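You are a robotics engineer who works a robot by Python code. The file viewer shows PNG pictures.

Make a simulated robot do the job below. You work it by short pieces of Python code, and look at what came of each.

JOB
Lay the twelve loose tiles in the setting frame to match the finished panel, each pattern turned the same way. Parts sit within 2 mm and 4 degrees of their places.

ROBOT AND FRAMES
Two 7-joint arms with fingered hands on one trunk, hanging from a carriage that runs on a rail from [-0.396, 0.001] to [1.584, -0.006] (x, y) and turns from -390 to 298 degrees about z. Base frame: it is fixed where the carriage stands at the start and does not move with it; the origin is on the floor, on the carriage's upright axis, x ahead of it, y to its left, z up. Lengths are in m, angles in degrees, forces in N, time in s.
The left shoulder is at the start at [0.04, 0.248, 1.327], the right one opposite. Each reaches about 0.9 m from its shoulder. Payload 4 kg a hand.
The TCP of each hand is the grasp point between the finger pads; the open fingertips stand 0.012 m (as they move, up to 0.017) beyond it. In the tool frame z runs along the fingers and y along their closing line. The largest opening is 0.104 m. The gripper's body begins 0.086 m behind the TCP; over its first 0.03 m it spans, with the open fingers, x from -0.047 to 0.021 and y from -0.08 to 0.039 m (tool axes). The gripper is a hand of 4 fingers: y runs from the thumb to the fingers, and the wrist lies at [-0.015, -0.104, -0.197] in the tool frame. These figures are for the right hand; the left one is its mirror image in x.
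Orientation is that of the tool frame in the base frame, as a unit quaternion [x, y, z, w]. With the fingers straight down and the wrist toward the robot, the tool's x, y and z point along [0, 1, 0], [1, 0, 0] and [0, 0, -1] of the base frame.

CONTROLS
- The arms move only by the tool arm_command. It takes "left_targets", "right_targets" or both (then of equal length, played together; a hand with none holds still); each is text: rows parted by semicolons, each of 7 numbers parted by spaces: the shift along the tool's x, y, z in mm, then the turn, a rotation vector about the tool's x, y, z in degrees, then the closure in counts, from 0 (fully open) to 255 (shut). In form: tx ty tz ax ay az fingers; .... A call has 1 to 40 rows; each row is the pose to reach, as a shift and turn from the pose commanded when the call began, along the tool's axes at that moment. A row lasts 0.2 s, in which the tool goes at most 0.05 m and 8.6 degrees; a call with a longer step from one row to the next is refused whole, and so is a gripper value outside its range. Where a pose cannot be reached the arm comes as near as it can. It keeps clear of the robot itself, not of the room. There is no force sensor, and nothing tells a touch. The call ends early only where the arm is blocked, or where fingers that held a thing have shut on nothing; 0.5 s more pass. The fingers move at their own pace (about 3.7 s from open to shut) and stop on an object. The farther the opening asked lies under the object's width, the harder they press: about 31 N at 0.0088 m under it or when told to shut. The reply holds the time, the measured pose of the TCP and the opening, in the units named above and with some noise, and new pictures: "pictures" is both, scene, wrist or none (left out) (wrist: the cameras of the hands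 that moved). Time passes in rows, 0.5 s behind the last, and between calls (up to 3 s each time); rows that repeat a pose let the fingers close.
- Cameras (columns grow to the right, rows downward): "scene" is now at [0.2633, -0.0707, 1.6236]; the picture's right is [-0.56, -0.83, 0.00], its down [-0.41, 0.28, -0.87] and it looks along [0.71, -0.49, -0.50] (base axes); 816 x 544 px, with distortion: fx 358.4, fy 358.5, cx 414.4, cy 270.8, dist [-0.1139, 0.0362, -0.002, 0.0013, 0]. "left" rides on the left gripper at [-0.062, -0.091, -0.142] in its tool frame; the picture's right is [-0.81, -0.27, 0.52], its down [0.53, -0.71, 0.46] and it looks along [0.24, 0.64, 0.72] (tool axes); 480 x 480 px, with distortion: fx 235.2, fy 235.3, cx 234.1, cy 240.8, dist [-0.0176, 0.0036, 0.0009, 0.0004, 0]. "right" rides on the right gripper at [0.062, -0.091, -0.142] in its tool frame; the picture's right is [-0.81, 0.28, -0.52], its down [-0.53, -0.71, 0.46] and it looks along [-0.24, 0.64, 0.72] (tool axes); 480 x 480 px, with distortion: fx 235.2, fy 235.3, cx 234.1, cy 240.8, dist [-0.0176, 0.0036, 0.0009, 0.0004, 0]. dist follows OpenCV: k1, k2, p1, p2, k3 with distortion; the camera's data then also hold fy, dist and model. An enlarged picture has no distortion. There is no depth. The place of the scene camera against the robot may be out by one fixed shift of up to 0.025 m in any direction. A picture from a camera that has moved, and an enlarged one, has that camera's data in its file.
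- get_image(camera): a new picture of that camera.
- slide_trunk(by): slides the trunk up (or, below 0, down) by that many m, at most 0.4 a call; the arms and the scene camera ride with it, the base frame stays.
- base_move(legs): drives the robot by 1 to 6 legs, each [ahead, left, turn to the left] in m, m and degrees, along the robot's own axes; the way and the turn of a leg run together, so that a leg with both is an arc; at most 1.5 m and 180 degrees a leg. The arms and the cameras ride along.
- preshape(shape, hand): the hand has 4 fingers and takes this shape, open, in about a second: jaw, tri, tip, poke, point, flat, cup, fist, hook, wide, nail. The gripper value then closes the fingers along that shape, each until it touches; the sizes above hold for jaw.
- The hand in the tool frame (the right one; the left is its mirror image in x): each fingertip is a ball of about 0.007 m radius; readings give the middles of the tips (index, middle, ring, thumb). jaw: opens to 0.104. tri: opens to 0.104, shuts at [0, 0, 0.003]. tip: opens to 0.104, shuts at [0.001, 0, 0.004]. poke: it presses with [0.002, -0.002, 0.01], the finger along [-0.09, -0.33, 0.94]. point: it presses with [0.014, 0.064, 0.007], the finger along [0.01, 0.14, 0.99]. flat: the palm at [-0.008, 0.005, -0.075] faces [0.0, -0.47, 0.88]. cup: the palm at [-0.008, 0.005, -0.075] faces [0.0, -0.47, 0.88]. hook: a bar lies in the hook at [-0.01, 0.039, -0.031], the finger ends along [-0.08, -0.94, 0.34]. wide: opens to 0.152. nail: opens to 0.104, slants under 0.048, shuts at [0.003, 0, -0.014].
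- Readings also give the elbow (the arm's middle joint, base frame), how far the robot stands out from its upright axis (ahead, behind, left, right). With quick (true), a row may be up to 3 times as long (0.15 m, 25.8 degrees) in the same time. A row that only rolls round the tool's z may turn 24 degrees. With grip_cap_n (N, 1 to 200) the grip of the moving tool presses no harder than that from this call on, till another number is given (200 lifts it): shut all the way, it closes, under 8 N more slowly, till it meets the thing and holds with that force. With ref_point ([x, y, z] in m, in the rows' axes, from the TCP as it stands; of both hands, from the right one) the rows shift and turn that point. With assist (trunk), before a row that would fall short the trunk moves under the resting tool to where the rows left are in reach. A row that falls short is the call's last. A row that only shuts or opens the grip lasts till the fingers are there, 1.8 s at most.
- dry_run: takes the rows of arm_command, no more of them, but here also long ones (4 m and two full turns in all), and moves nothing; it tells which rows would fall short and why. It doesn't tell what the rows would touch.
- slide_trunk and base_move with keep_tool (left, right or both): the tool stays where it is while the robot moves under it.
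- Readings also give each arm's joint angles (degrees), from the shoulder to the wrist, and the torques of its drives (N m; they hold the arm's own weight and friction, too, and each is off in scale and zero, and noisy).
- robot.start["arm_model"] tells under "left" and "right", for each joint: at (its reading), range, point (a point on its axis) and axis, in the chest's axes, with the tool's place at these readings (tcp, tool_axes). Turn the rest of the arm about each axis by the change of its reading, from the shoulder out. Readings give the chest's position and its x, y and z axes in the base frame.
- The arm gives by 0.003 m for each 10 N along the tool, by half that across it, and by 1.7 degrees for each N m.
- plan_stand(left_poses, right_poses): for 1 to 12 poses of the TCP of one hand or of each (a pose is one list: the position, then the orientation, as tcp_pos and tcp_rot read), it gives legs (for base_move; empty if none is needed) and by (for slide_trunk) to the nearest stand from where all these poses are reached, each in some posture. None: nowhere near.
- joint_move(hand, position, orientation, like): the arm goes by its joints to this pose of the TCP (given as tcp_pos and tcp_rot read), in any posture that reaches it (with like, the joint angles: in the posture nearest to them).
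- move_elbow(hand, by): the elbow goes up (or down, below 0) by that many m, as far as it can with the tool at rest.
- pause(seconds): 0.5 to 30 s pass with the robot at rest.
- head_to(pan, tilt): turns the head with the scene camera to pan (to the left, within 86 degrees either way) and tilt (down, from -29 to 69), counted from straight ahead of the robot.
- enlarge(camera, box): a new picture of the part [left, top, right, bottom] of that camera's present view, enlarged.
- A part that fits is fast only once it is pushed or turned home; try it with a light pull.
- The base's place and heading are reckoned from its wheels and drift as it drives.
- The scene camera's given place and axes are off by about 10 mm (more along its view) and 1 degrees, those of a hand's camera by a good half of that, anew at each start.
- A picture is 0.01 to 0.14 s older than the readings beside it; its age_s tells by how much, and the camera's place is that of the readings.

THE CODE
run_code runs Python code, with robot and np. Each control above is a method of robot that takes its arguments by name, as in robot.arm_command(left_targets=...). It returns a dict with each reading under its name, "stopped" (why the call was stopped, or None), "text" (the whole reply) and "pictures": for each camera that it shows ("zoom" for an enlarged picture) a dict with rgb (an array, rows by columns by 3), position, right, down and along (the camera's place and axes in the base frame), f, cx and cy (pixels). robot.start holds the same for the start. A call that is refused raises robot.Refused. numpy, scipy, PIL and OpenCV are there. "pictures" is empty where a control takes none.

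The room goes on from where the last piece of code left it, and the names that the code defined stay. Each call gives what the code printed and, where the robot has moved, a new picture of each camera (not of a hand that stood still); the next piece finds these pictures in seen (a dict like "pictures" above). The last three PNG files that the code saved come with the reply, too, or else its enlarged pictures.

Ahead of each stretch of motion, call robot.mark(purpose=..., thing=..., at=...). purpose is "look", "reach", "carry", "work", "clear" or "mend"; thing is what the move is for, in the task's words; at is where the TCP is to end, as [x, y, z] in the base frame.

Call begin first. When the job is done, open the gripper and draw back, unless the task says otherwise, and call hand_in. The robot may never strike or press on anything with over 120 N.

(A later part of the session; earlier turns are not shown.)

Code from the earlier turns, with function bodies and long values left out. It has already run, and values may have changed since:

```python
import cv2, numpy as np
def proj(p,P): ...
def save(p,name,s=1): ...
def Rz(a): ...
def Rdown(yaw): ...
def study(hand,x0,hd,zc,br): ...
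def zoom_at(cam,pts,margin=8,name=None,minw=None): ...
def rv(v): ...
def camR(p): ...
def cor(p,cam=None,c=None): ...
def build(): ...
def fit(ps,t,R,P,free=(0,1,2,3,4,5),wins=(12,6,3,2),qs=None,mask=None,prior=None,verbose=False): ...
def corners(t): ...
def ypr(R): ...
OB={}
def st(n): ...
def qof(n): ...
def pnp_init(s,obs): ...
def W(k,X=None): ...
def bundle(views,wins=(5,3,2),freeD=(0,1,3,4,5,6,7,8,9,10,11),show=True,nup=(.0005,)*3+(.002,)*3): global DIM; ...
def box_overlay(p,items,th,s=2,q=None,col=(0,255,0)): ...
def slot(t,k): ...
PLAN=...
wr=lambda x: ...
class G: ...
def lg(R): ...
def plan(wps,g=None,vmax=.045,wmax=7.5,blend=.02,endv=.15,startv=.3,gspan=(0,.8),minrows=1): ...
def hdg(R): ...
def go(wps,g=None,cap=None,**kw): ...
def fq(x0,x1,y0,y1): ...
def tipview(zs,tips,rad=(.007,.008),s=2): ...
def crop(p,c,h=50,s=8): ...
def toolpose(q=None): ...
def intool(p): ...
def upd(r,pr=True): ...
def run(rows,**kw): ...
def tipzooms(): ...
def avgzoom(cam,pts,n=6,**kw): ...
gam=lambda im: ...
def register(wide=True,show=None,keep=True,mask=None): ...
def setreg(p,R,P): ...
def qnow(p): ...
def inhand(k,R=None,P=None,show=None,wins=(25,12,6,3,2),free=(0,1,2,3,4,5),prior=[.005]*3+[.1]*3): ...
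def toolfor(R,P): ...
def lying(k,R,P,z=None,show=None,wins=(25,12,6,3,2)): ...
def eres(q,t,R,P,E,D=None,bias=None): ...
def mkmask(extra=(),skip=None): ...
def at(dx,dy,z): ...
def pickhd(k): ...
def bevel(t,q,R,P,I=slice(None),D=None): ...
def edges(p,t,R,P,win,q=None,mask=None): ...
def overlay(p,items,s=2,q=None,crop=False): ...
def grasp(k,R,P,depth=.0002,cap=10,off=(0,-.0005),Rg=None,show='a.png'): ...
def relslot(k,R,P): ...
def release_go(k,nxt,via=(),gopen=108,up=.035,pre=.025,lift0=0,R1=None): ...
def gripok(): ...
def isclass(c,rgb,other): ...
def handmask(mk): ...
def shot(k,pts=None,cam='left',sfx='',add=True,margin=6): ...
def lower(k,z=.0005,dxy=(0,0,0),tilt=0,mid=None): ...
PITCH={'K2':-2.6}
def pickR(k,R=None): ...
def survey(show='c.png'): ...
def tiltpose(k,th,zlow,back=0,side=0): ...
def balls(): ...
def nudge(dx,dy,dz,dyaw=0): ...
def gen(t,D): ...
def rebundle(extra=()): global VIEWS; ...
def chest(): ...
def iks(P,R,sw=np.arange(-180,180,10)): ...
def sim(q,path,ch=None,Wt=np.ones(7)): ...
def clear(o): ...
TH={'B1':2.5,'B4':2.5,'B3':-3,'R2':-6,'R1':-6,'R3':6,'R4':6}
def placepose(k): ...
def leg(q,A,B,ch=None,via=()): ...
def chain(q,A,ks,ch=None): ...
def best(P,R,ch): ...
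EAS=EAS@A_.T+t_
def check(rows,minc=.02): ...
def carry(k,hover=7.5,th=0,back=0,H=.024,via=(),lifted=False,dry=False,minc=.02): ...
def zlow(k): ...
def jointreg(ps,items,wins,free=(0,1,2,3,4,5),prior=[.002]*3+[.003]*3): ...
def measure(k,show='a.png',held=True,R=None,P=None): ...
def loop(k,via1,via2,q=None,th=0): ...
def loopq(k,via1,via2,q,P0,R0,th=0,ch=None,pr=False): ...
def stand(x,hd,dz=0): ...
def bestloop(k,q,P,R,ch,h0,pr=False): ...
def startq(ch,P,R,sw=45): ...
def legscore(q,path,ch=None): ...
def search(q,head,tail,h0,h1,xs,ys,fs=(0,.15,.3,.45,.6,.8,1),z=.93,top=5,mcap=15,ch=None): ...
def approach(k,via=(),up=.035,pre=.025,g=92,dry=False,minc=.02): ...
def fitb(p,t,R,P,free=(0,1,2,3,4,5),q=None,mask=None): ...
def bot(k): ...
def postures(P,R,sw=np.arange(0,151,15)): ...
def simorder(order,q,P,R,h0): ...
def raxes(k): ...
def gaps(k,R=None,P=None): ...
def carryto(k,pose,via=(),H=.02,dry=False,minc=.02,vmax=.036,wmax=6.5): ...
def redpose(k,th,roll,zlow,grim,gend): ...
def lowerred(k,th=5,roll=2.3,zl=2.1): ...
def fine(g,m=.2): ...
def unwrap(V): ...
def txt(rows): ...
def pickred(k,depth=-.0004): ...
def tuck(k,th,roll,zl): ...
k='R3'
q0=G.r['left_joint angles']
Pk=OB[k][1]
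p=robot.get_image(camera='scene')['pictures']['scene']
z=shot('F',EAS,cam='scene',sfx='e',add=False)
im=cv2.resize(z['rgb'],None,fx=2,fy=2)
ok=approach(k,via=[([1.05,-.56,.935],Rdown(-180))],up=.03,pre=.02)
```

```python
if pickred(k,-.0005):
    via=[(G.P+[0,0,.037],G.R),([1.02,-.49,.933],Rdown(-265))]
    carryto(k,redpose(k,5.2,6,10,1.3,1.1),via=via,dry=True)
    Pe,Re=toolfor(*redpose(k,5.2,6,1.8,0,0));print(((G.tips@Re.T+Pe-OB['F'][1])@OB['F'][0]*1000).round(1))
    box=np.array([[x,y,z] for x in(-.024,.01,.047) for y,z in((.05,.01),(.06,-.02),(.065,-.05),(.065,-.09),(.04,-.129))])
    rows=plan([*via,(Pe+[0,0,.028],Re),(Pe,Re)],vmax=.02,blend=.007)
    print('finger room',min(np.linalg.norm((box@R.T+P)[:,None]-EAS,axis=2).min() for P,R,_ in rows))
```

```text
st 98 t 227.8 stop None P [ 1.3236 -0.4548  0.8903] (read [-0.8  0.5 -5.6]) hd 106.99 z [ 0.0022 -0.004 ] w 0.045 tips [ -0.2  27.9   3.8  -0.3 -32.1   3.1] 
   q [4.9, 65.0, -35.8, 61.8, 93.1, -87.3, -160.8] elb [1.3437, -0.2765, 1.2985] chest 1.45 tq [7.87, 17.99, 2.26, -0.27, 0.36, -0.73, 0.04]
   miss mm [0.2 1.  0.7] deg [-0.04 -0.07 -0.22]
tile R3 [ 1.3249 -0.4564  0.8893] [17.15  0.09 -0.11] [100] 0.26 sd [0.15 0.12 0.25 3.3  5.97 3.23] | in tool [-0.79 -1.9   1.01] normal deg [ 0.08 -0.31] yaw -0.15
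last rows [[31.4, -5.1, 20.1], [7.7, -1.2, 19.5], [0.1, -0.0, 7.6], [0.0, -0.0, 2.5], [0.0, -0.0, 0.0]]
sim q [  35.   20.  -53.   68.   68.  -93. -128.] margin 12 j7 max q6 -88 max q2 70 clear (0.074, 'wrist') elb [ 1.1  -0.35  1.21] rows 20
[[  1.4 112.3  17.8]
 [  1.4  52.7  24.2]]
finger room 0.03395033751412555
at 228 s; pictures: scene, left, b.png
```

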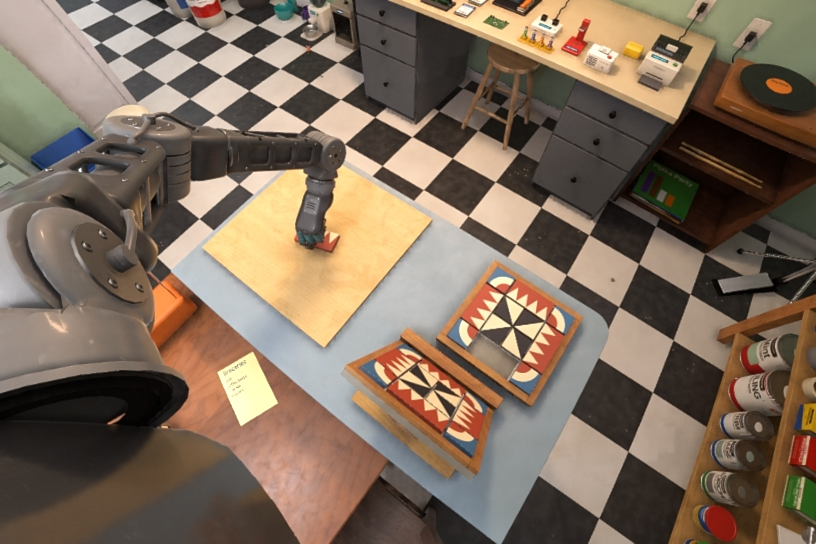

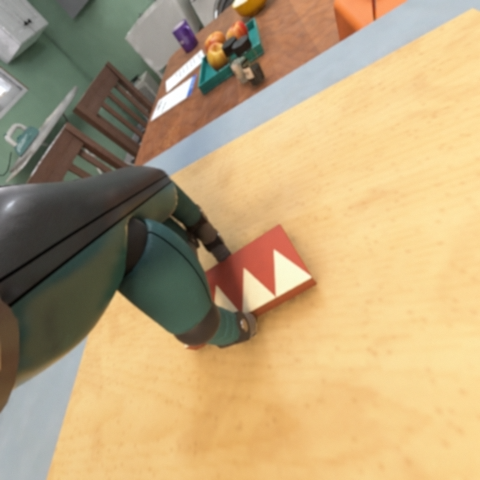

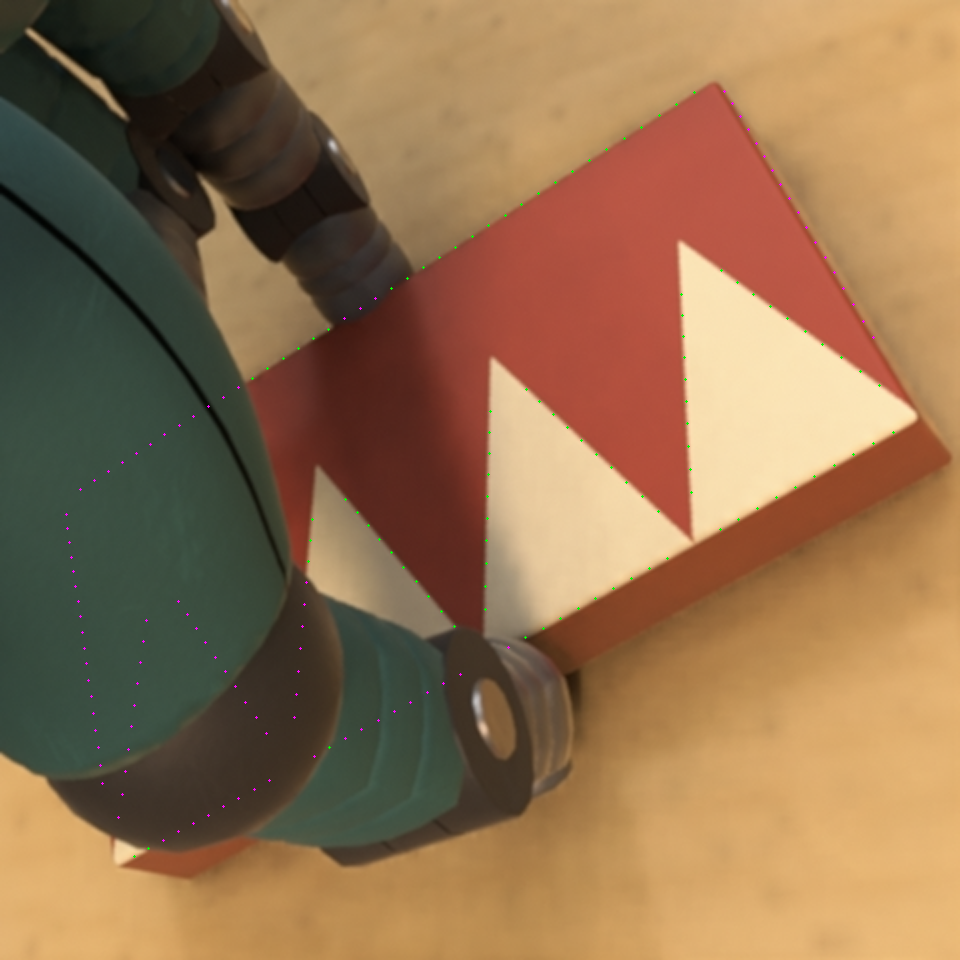

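```python
via=[(G.P+[0,0,.037],G.R),([1.0,-.495,.933],Rdown(-265))]
if carryto(k,redpose(k,5.2,5.2,10.5,1.3,1.1),via=via):
    measure(k);balls();gaps(k)
    Pe,Re=toolfor(*redpose(k,5.2,5.2,1.6,0,0));print(((G.tips@Re.T+Pe-OB['F'][1])@OB['F'][0]*1000).round(1))
```

```text
last rows [[31.4, -6.5, 20.2], [7.7, -1.6, 19.5], [0.1, -0.0, 7.6], [0.0, -0.0, 2.5], [0.0, 0.0, 0.0]]
sim q [  35.   19.  -54.   67.   68.  -93. -127.] margin 12 j7 max q6 -88 max q2 70 clear (0.074, 'wrist') elb [ 1.1  -0.35  1.21] rows 20
st 99 t 232.1 stop None P [ 0.8172 -0.4589  0.9117] (read [-0.2  0.1 -6.2]) hd 88.40 z [-0.0929 -0.0887] w 0.0452 tips [ -0.6  28.    3.9  -0.3 -32.1   3.1] 
   q [35.7, 19.8, -54.9, 67.0, 69.2, -93.1, -127.0] elb [1.0971, -0.3499, 1.2051] chest 1.4495 tq [15.9, 0.62, 2.1, 4.85, 0.72, -0.37, 0.05]
   miss mm [ 0.1 -1.7 -0.4] deg [ 0.26 -0.09  0.05]
reg hand [-0.7  1.   1.1] [-1.58 -0.1   0.04] {'F': 163, 'K': 555, 'B': 483, 'R': 651} 0.44 sd [0.03 0.03 0.08 1.28 0.62 0.41] scene [ 0.03 -0.06  0.  ] -1.46 {'F': 200, 'K': 91, 'B': 631, 'R': 465} 0.35
 hand  top [ 2.   -1.77 15.92] bottom [ 0.76 -2.91] yaw -0.57 tilt(x,y) [-4.71  5.07] z 9.4..22.6 [81] 0.17 | in tool [-0.96 -2.1   1.02] [ 0.06 -0.45]
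 scene top [ 1.92 -1.61 15.92] bottom [ 0.68 -2.75] yaw -0.53 tilt(x,y) [-4.71  5.06] z 9.4..22.6 [67] 0.29
 ball centres in frame [[1.4, 108.9, 24.4], [1.1, 49.2, 30.6]] bottoms [17.7 22.9]
 (side gap,end gap,z) {'rim/low': (4.23, -0.07, 9.4), 'rim/high': (2.81, 1.69, 18.5), 'in/low': (-2.86, 0.24, 13.5), 'in/high': (-1.44, 1.37, 22.6)}
[[  1.2 112.4  16.7]
 [  1.3  52.7  23.4]]
at 232 s; pictures: scene, left, a.png
```

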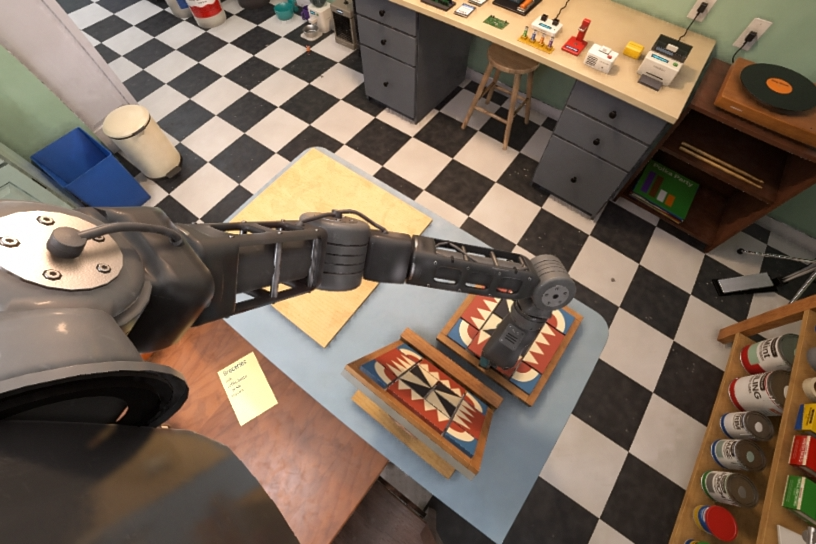

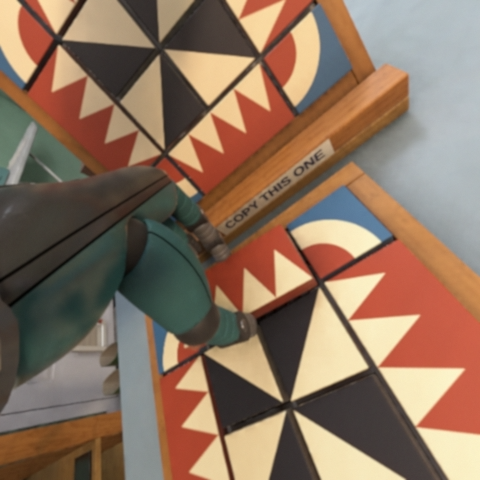

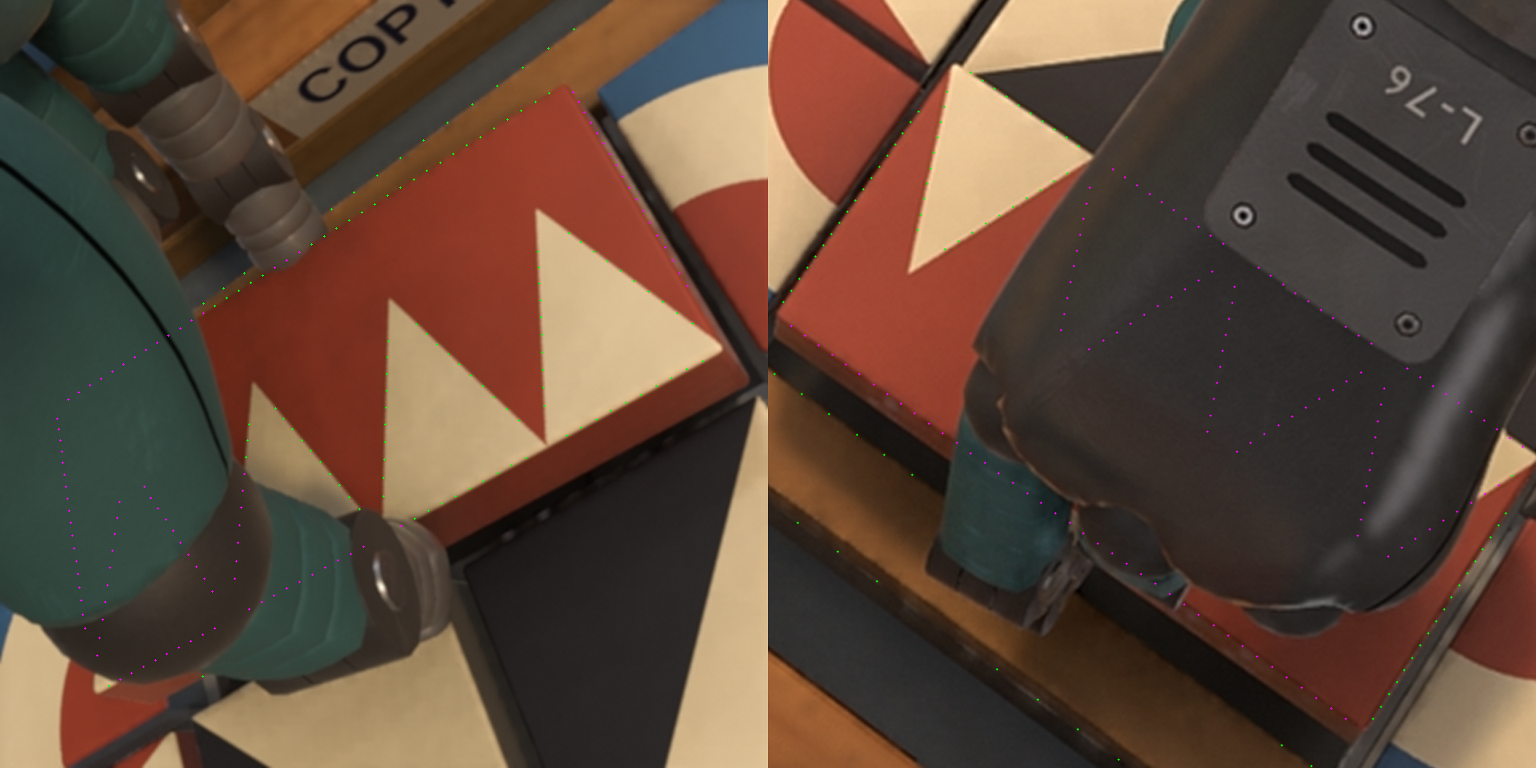

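```python
g=tuck(k,5.2,5.2,1.6)
```

```text
st 100 t 233.8 stop None P [ 0.8175 -0.4564  0.904 ] (read [-0.4  0.7 -5.4]) hd 88.89 z [-0.0955 -0.1018] w 0.0427 tips [ -0.2  27.6   4.4  -0.3 -32.1   3.1] 
   q [34.9, 20.0, -55.0, 67.5, 68.5, -91.8, -126.7] elb [1.1016, -0.3476, 1.1997] chest 1.4495 tq [15.08, 1.21, 1.57, 3.95, 0.81, -0.66, 0.12]
   miss mm [-1.1 -0.4  0.7] deg [-0.35  0.08  0.06]
reg hand [-0.6  1.1 -0.2] [-1.49 -0.05  0.05] {'F': 164, 'K': 504, 'B': 518, 'R': 643} 0.46 sd [0.03 0.03 0.08 1.24 0.59 0.41] scene [-0.01  0.04  0.  ] -1.46 {'F': 171, 'K': 98, 'B': 628, 'R': 437} 0.34
 hand  top [1.98 1.   9.21] bottom [ 0.95 -0.42] yaw 0.34 tilt(x,y) [-5.83  4.26] z 2.9..15.7 [83] 0.19 | in tool [-0.75 -1.7   1.31] [ 1.04 -0.1 ]
 scene top [1.88 1.17 9.21] bottom [ 0.85 -0.25] yaw 0.44 tilt(x,y) [-5.83  4.26] z 2.9..15.7 [61] 0.25
 ball centres in frame [[1.0, 110.8, 17.2], [1.6, 51.6, 24.6]] bottoms [10.5 16.9]
 (side gap,end gap,z) {'rim/low': (0.49, 0.05, 2.9), 'rim/high': (1.18, 1.4, 10.7), 'in/low': (0.51, -0.4, 8.0), 'in/high': (0.28, 1.88, 15.7)}
at 234 s; pictures: scene, left, a.png
```

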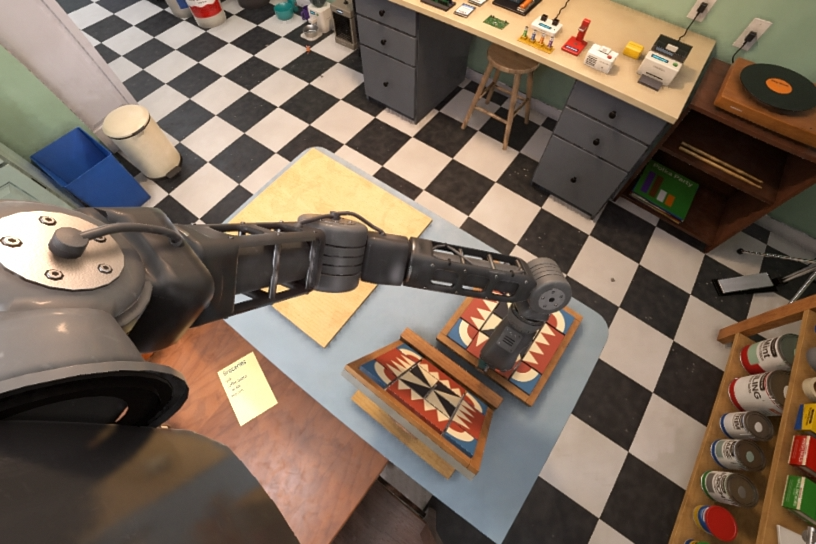

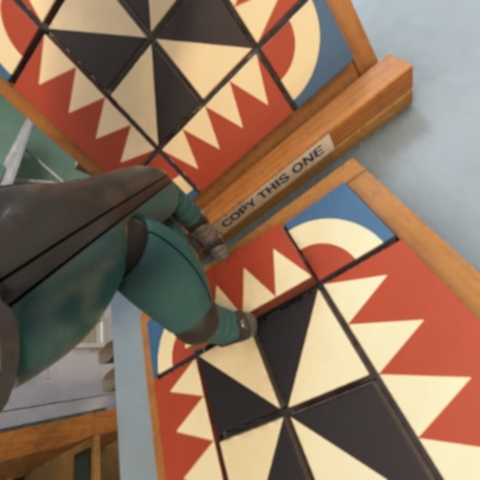

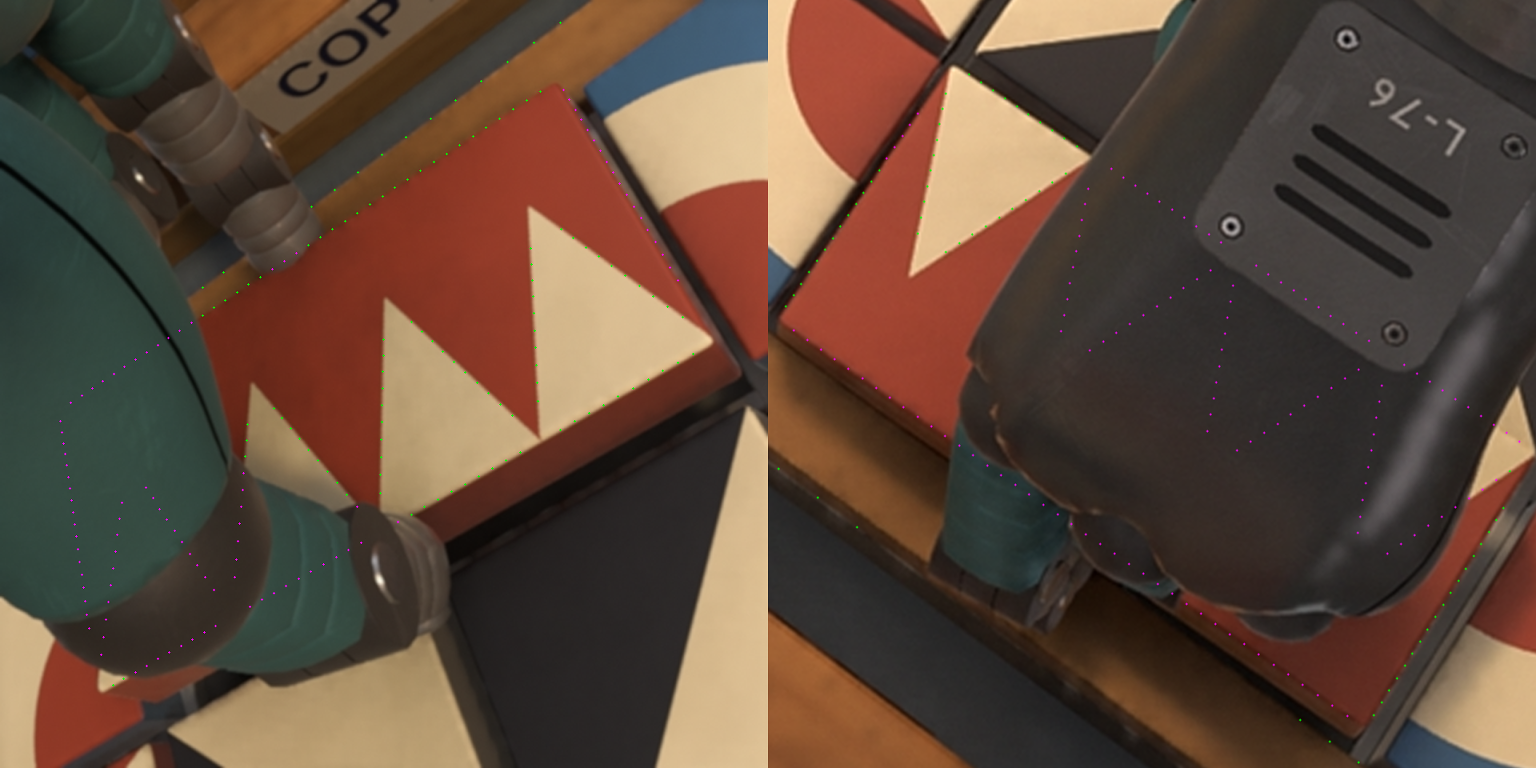

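```python
nudge(-.8,.7,-.9,-.6);measure(k);balls();g=gaps(k)
```

```text
st 101 t 234.4 stop None P [ 0.8173 -0.4566  0.9034] (read [-0.1  0.6 -5.2]) hd 88.32 z [-0.0955 -0.1013] w 0.0427 tips [ -0.2  27.6   4.4  -0.3 -32.1   3.1] 
   q [35.0, 19.7, -55.3, 67.0, 68.3, -91.9, -127.2] elb [1.0978, -0.3495, 1.2038] chest 1.4495 tq [15.05, 0.85, 1.54, 4.59, 0.85, -0.6, 0.12]
   miss mm [-0.   0.1  0.1] deg [-0.07 -0.01  0.05]
reg hand [-0.2  0.3  0.6] [-1.53 -0.08  0.03] {'F': 164, 'K': 509, 'B': 526, 'R': 641} 0.45 sd [0.03 0.03 0.08 1.24 0.58 0.4 ] scene [0.05 0.04 0.  ] -1.46 {'F': 168, 'K': 91, 'B': 626, 'R': 414} 0.36
 hand  top [1.32 1.48 7.87] bottom [0.65 0.06] yaw -0.24 tilt(x,y) [-5.84  2.73] z 3.0..12.9 [83] 0.17 | in tool [-0.72 -1.71  1.3 ] [ 2.56 -0.07]
 scene top [1.3  1.65 7.87] bottom [0.63 0.22] yaw -0.22 tilt(x,y) [-5.84  2.73] z 3.0..12.9 [65] 0.18
 ball centres in frame [[0.6, 111.3, 15.8], [0.7, 52.1, 23.3]] bottoms [ 9.1 15.6]
 (side gap,end gap,z) {'rim/low': (0.47, -0.05, 3.0), 'rim/high': (0.25, 1.34, 7.9), 'in/low': (0.53, 0.06, 8.0), 'in/high': (1.21, 1.26, 13.0)}
at 234 s; pictures: scene, a.png
```

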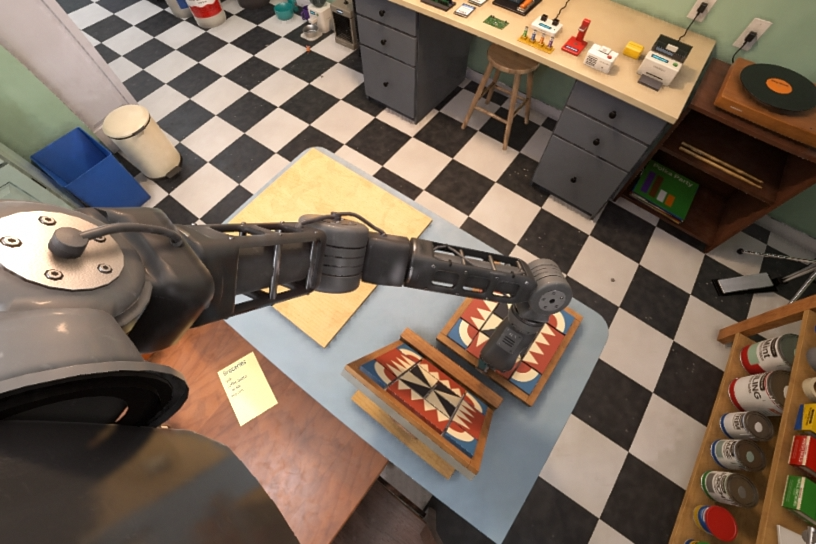

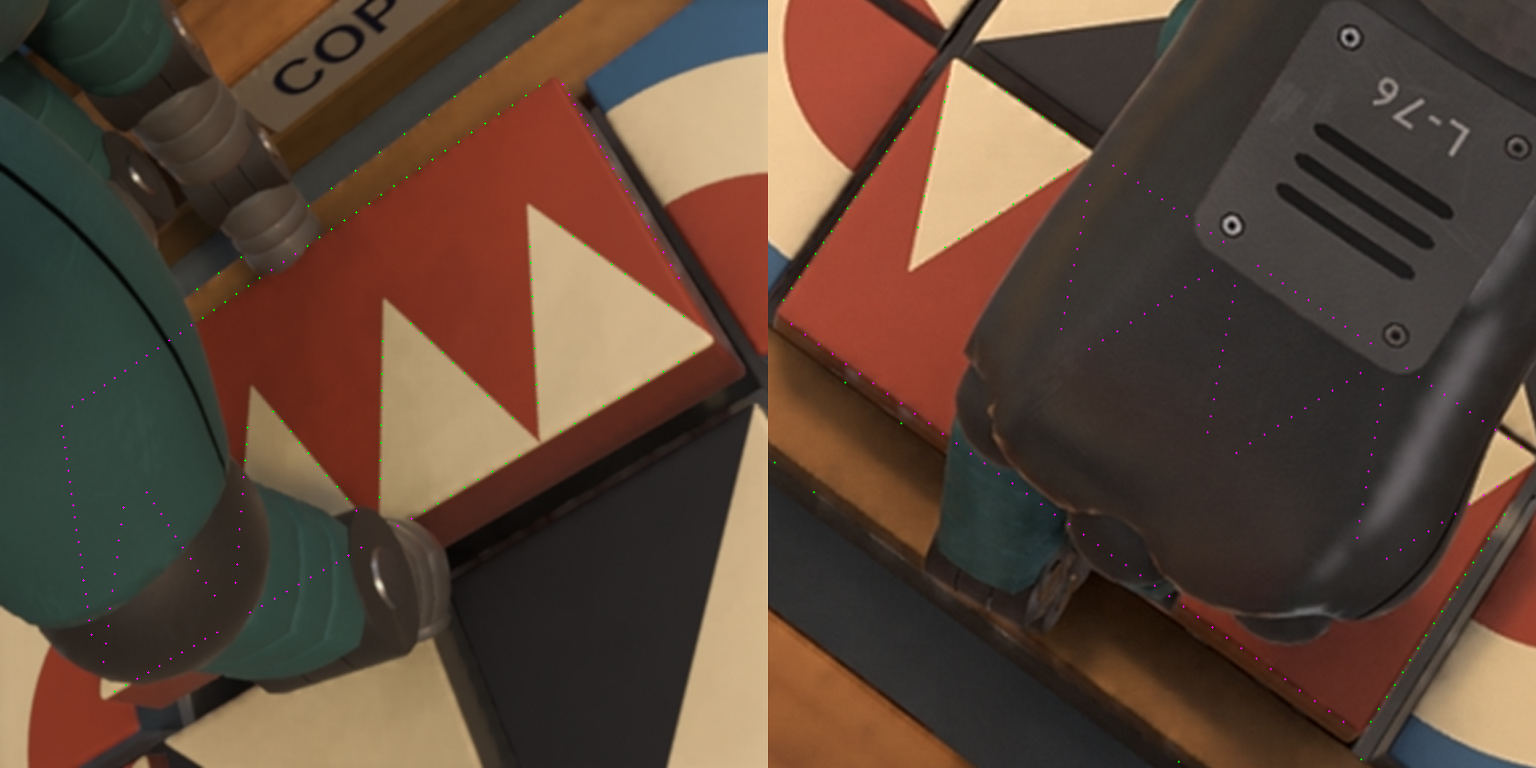

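```python
nudge(-.7,.1,.1,0);measure(k);balls();g=gaps(k)
if fine(g): print(release_go(k,None,gopen=114));gaps(k)
```

```text
st 102 t 234.6 stop None P [ 0.8173 -0.4565  0.9035] (read [-0.1  0.6 -5.3]) hd 88.30 z [-0.0957 -0.1012] w 0.0427 tips [ -0.2  27.6   4.4  -0.3 -32.1   3.1] 
   q [35.0, 19.7, -55.3, 67.0, 68.3, -91.9, -127.2] elb [1.0978, -0.3495, 1.2038] chest 1.4495 tq [15.33, 0.78, 1.45, 4.29, 0.87, -0.59, 0.1]
   miss mm [0.5 0.3 0.4] deg [-0.08  0.03 -0.03]
reg hand [-0.2  0.4  0.6] [-1.53 -0.07  0.03] {'F': 164, 'K': 516, 'B': 531, 'R': 639} 0.43 sd [0.03 0.03 0.08 1.24 0.58 0.4 ] scene [0.06 0.   0.  ] -1.46 {'F': 167, 'K': 93, 'B': 626, 'R': 413} 0.35
 hand  top [1.3  1.54 7.88] bottom [0.62 0.11] yaw -0.30 tilt(x,y) [-5.85  2.74] z 3.0..13.0 [83] 0.17 | in tool [-0.74 -1.71  1.31] [ 2.55 -0.07]
 scene top [1.27 1.72 7.88] bottom [0.6  0.29] yaw -0.30 tilt(x,y) [-5.85  2.74] z 3.0..13.0 [66] 0.28
 ball centres in frame [[0.6, 111.4, 15.8], [0.6, 52.1, 23.3]] bottoms [ 9.1 15.6]
 (side gap,end gap,z) {'rim/low': (0.47, -0.05, 2.9), 'rim/high': (0.13, 1.34, 7.9), 'in/low': (0.53, 0.12, 8.1), 'in/high': (1.34, 1.2, 13.0)}
at 235 s; pictures: scene, a.png
```

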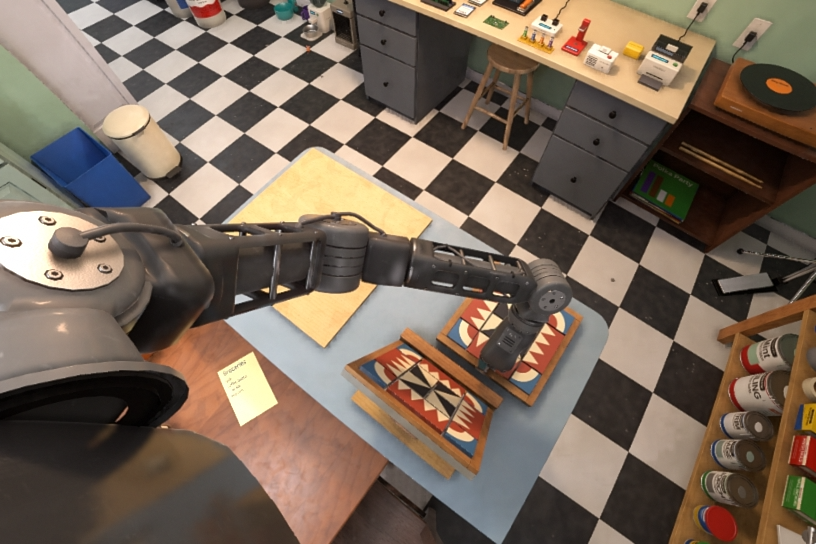

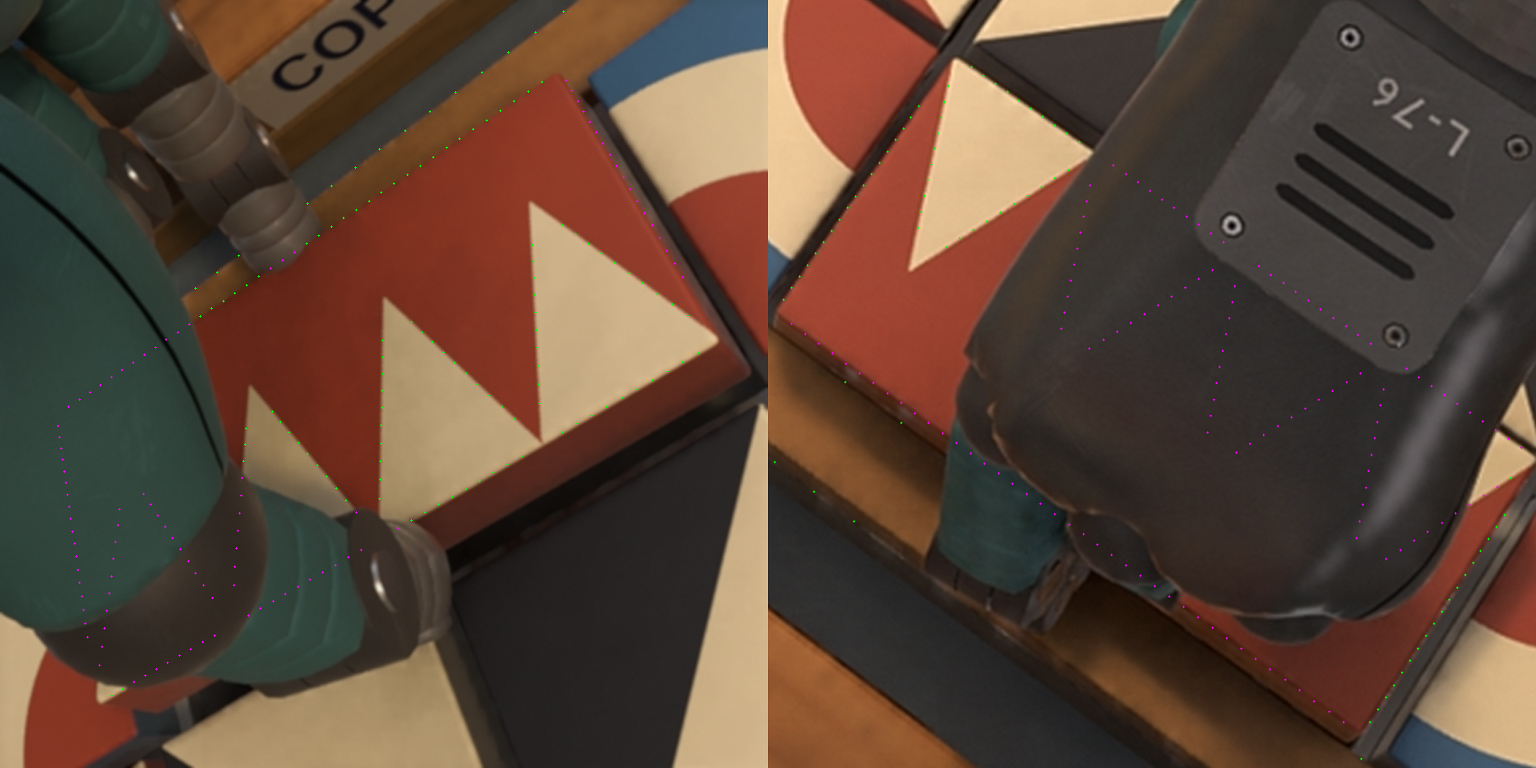

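```python
nudge(-.7,0,0,0);measure(k);balls();g=gaps(k)
if fine(g): print(release_go(k,None,gopen=114));gaps(k)
```

```text
st 103 t 234.9 stop None P [ 0.8172 -0.4564  0.9034] (read [-0.2  0.6 -5.2]) hd 88.30 z [-0.0954 -0.1015] w 0.0427 tips [ -0.2  27.6   4.4  -0.3 -32.1   3.1] 
   q [35.0, 19.7, -55.3, 67.0, 68.3, -91.9, -127.2] elb [1.0978, -0.3495, 1.2038] chest 1.4495 tq [14.9, -0.31, 1.27, 4.26, 0.92, -0.29, 0.11]
   miss mm [0.4 0.4 0.5] deg [-0.09  0.01 -0.01]
reg hand [-0.2  0.3  0.6] [-1.52 -0.08  0.03] {'F': 164, 'K': 502, 'B': 531, 'R': 639} 0.43 sd [0.03 0.03 0.08 1.25 0.58 0.4 ] scene [0.09 0.   0.  ] -1.46 {'F': 169, 'K': 90, 'B': 624, 'R': 413} 0.34
 hand  top [1.29 1.56 7.88] bottom [0.62 0.14] yaw -0.33 tilt(x,y) [-5.83  2.73] z 3.0..13.0 [83] 0.18 | in tool [-0.86 -1.77  1.29] [ 2.55 -0.09]
 scene top [1.25 1.72 7.88] bottom [0.59 0.3 ] yaw -0.30 tilt(x,y) [-5.83  2.73] z 3.0..13.0 [67] 0.33
 ball centres in frame [[0.4, 111.5, 15.8], [0.5, 52.2, 23.3]] bottoms [ 9.1 15.6]
 (side gap,end gap,z) {'rim/low': (0.47, -0.05, 3.0), 'rim/high': (0.09, 1.34, 7.9), 'in/low': (0.53, 0.14, 8.1), 'in/high': (1.37, 1.18, 13.0)}
at 235 s; pictures: scene, a.png
```

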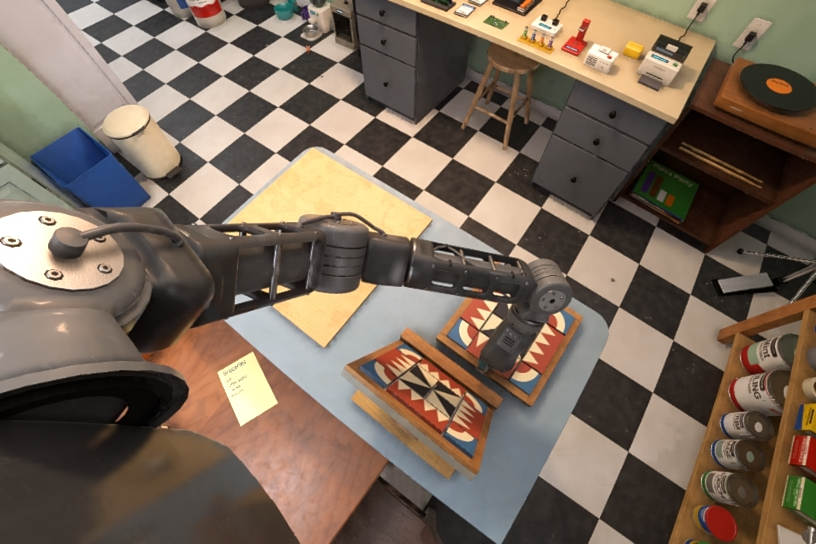

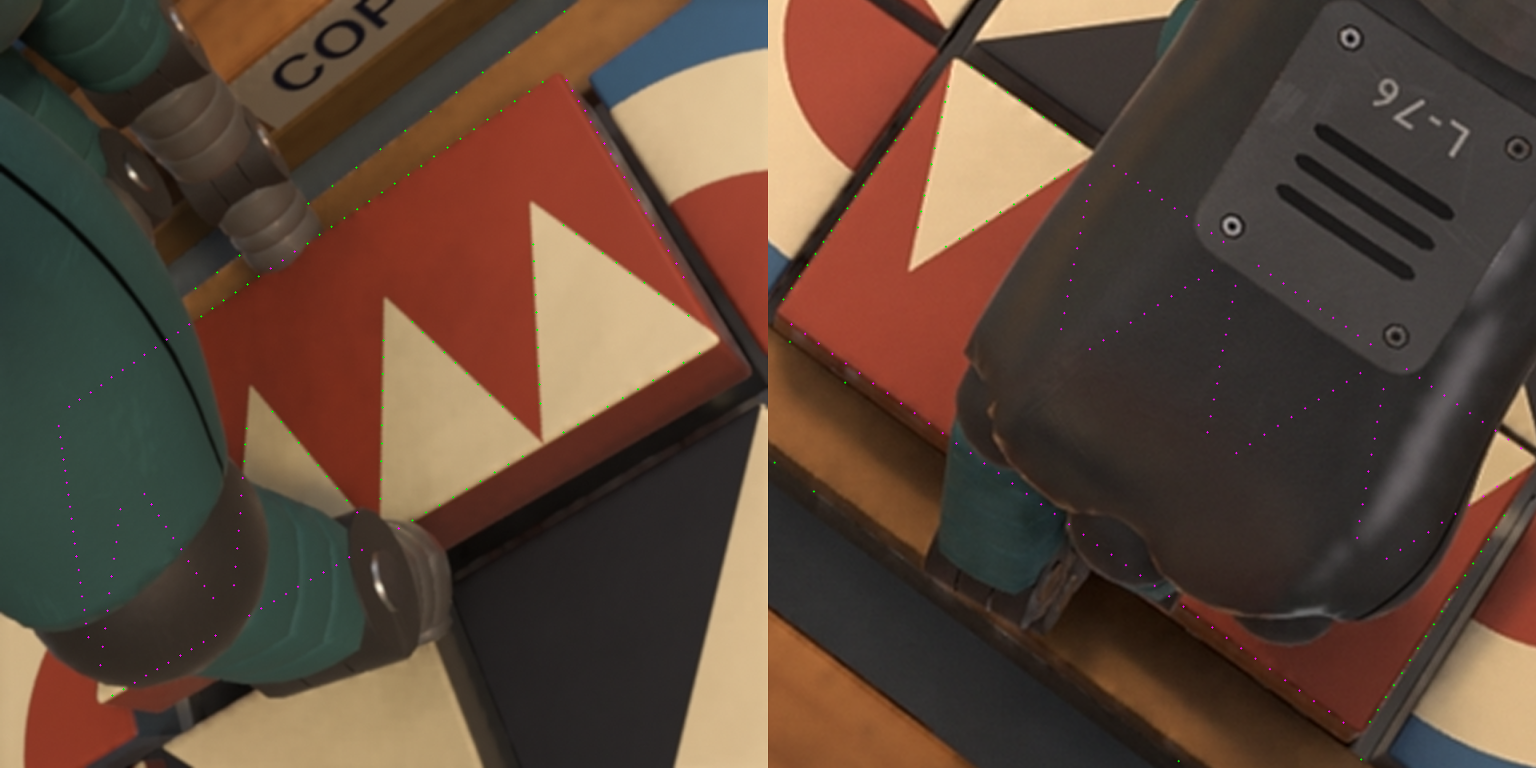

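```python
nudge(.2,-.65,0,0);measure(k);balls();g=gaps(k)
if fine(g) or (g['rim/low'][2]<2.3 and min(g['in/low'][0],g['in/high'][0],g['rim/high'][1],g['in/high'][1])>.3 and g['in/low'][1]>0): print(release_go(k,None,gopen=114));gaps(k)
```

```text
st 104 t 235.5 stop None P [ 0.816  -0.4553  0.9023] (read [-0.  -0.5 -4.9]) hd 88.30 z [-0.0936 -0.0985] w 0.0426 tips [ -0.2  27.6   4.4  -0.3 -32.1   3.1] 
   q [35.1, 19.5, -55.3, 66.7, 68.4, -91.9, -127.3] elb [1.098, -0.35, 1.2019] chest 1.4495 tq [16.06, 0.04, 1.82, 4.32, 0.83, -0.19, 0.04]
   miss mm [-1.5  2.1 -0.6] deg [ 0.09 -0.08  0.  ]
reg hand [-0.5  1.6 -0.5] [-1.48 -0.03 -0.08] {'F': 162, 'K': 530, 'B': 525, 'R': 653} 0.44 sd [0.03 0.03 0.08 1.25 0.58 0.41] scene [-0.05 -0.09  0.  ] -1.44 {'F': 167, 'K': 83, 'B': 629, 'R': 395} 0.37
 hand  top [0.64 1.4  7.64] bottom [-0.24  0.02] yaw -0.23 tilt(x,y) [-5.66  3.59] z 2.0..13.4 [83] 0.17 | in tool [-1.   -1.76  1.39] [ 1.71 -0.13]
 scene top [0.54 1.51 7.64] bottom [-0.33  0.13] yaw -0.14 tilt(x,y) [-5.66  3.58] z 2.0..13.4 [67] 0.29
 ball centres in frame [[-0.3, 111.3, 15.8], [-0.3, 52.0, 23.1]] bottoms [ 9.1 15.4]
 (side gap,end gap,z) {'rim/low': (0.48, 0.87, 2.0), 'rim/high': (0.28, 0.44, 8.5), 'in/low': (0.43, 1.01, 7.0), 'in/high': (1.17, 0.4, 13.4)}
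st 105 t 236.8 stop None P [ 0.8167 -0.4555  0.9012] (read [-0.4  1.3 -3.9]) hd 88.40 z [-0.0948 -0.0991] w 0.0636 tips [ -0.6  39.5   4.7  -0.3 -37.4   3.6] 
   q [35.1, 19.4, -55.3, 66.5, 68.3, -91.8, -127.4] elb [1.0972, -0.3488, 1.201] chest 1.4494 tq [15.36, 1.11, 1.49, 4.8, 0.56, -0.19, 0.09]
   miss mm [ 0.1  1.4 -1.6] deg [-0.06  0.    0.14]
reg hand [ 0.3  1.1 -0.4] [-1.46 -0.04 -0.04] {'F': 167, 'K': 506, 'B': 536, 'R': 653} 0.43 sd [0.03 0.03 0.08 1.23 0.57 0.39] scene [-0.02 -0.1   0.  ] -1.44 {'F': 173, 'K': 88, 'B': 631, 'R': 411} 0.37
 hand  top [-0.55 -0.49 -0.09] bottom [-0.52 -0.52] yaw -0.10 tilt(x,y) [-0.12 -0.14] z -0.3..0.1 [90] 0.15 | in tool [-0.55 -3.15  8.27] [ 5.43 -5.72]
 scene top [-0.63 -0.4  -0.09] bottom [-0.59 -0.43] yaw -0.05 tilt(x,y) [-0.12 -0.14] z -0.3..0.1 [65] 0.41
True
 (side gap,end gap,z) {'rim/low': (1.15, 1.11, -0.0), 'rim/high': (0.97, 0.08, -0.3), 'in/low': (0.03, 1.2, 0.1), 'in/high': (0.21, -0.01, -0.2)}
at 237 s; pictures: scene, left, a.png, b.png
```

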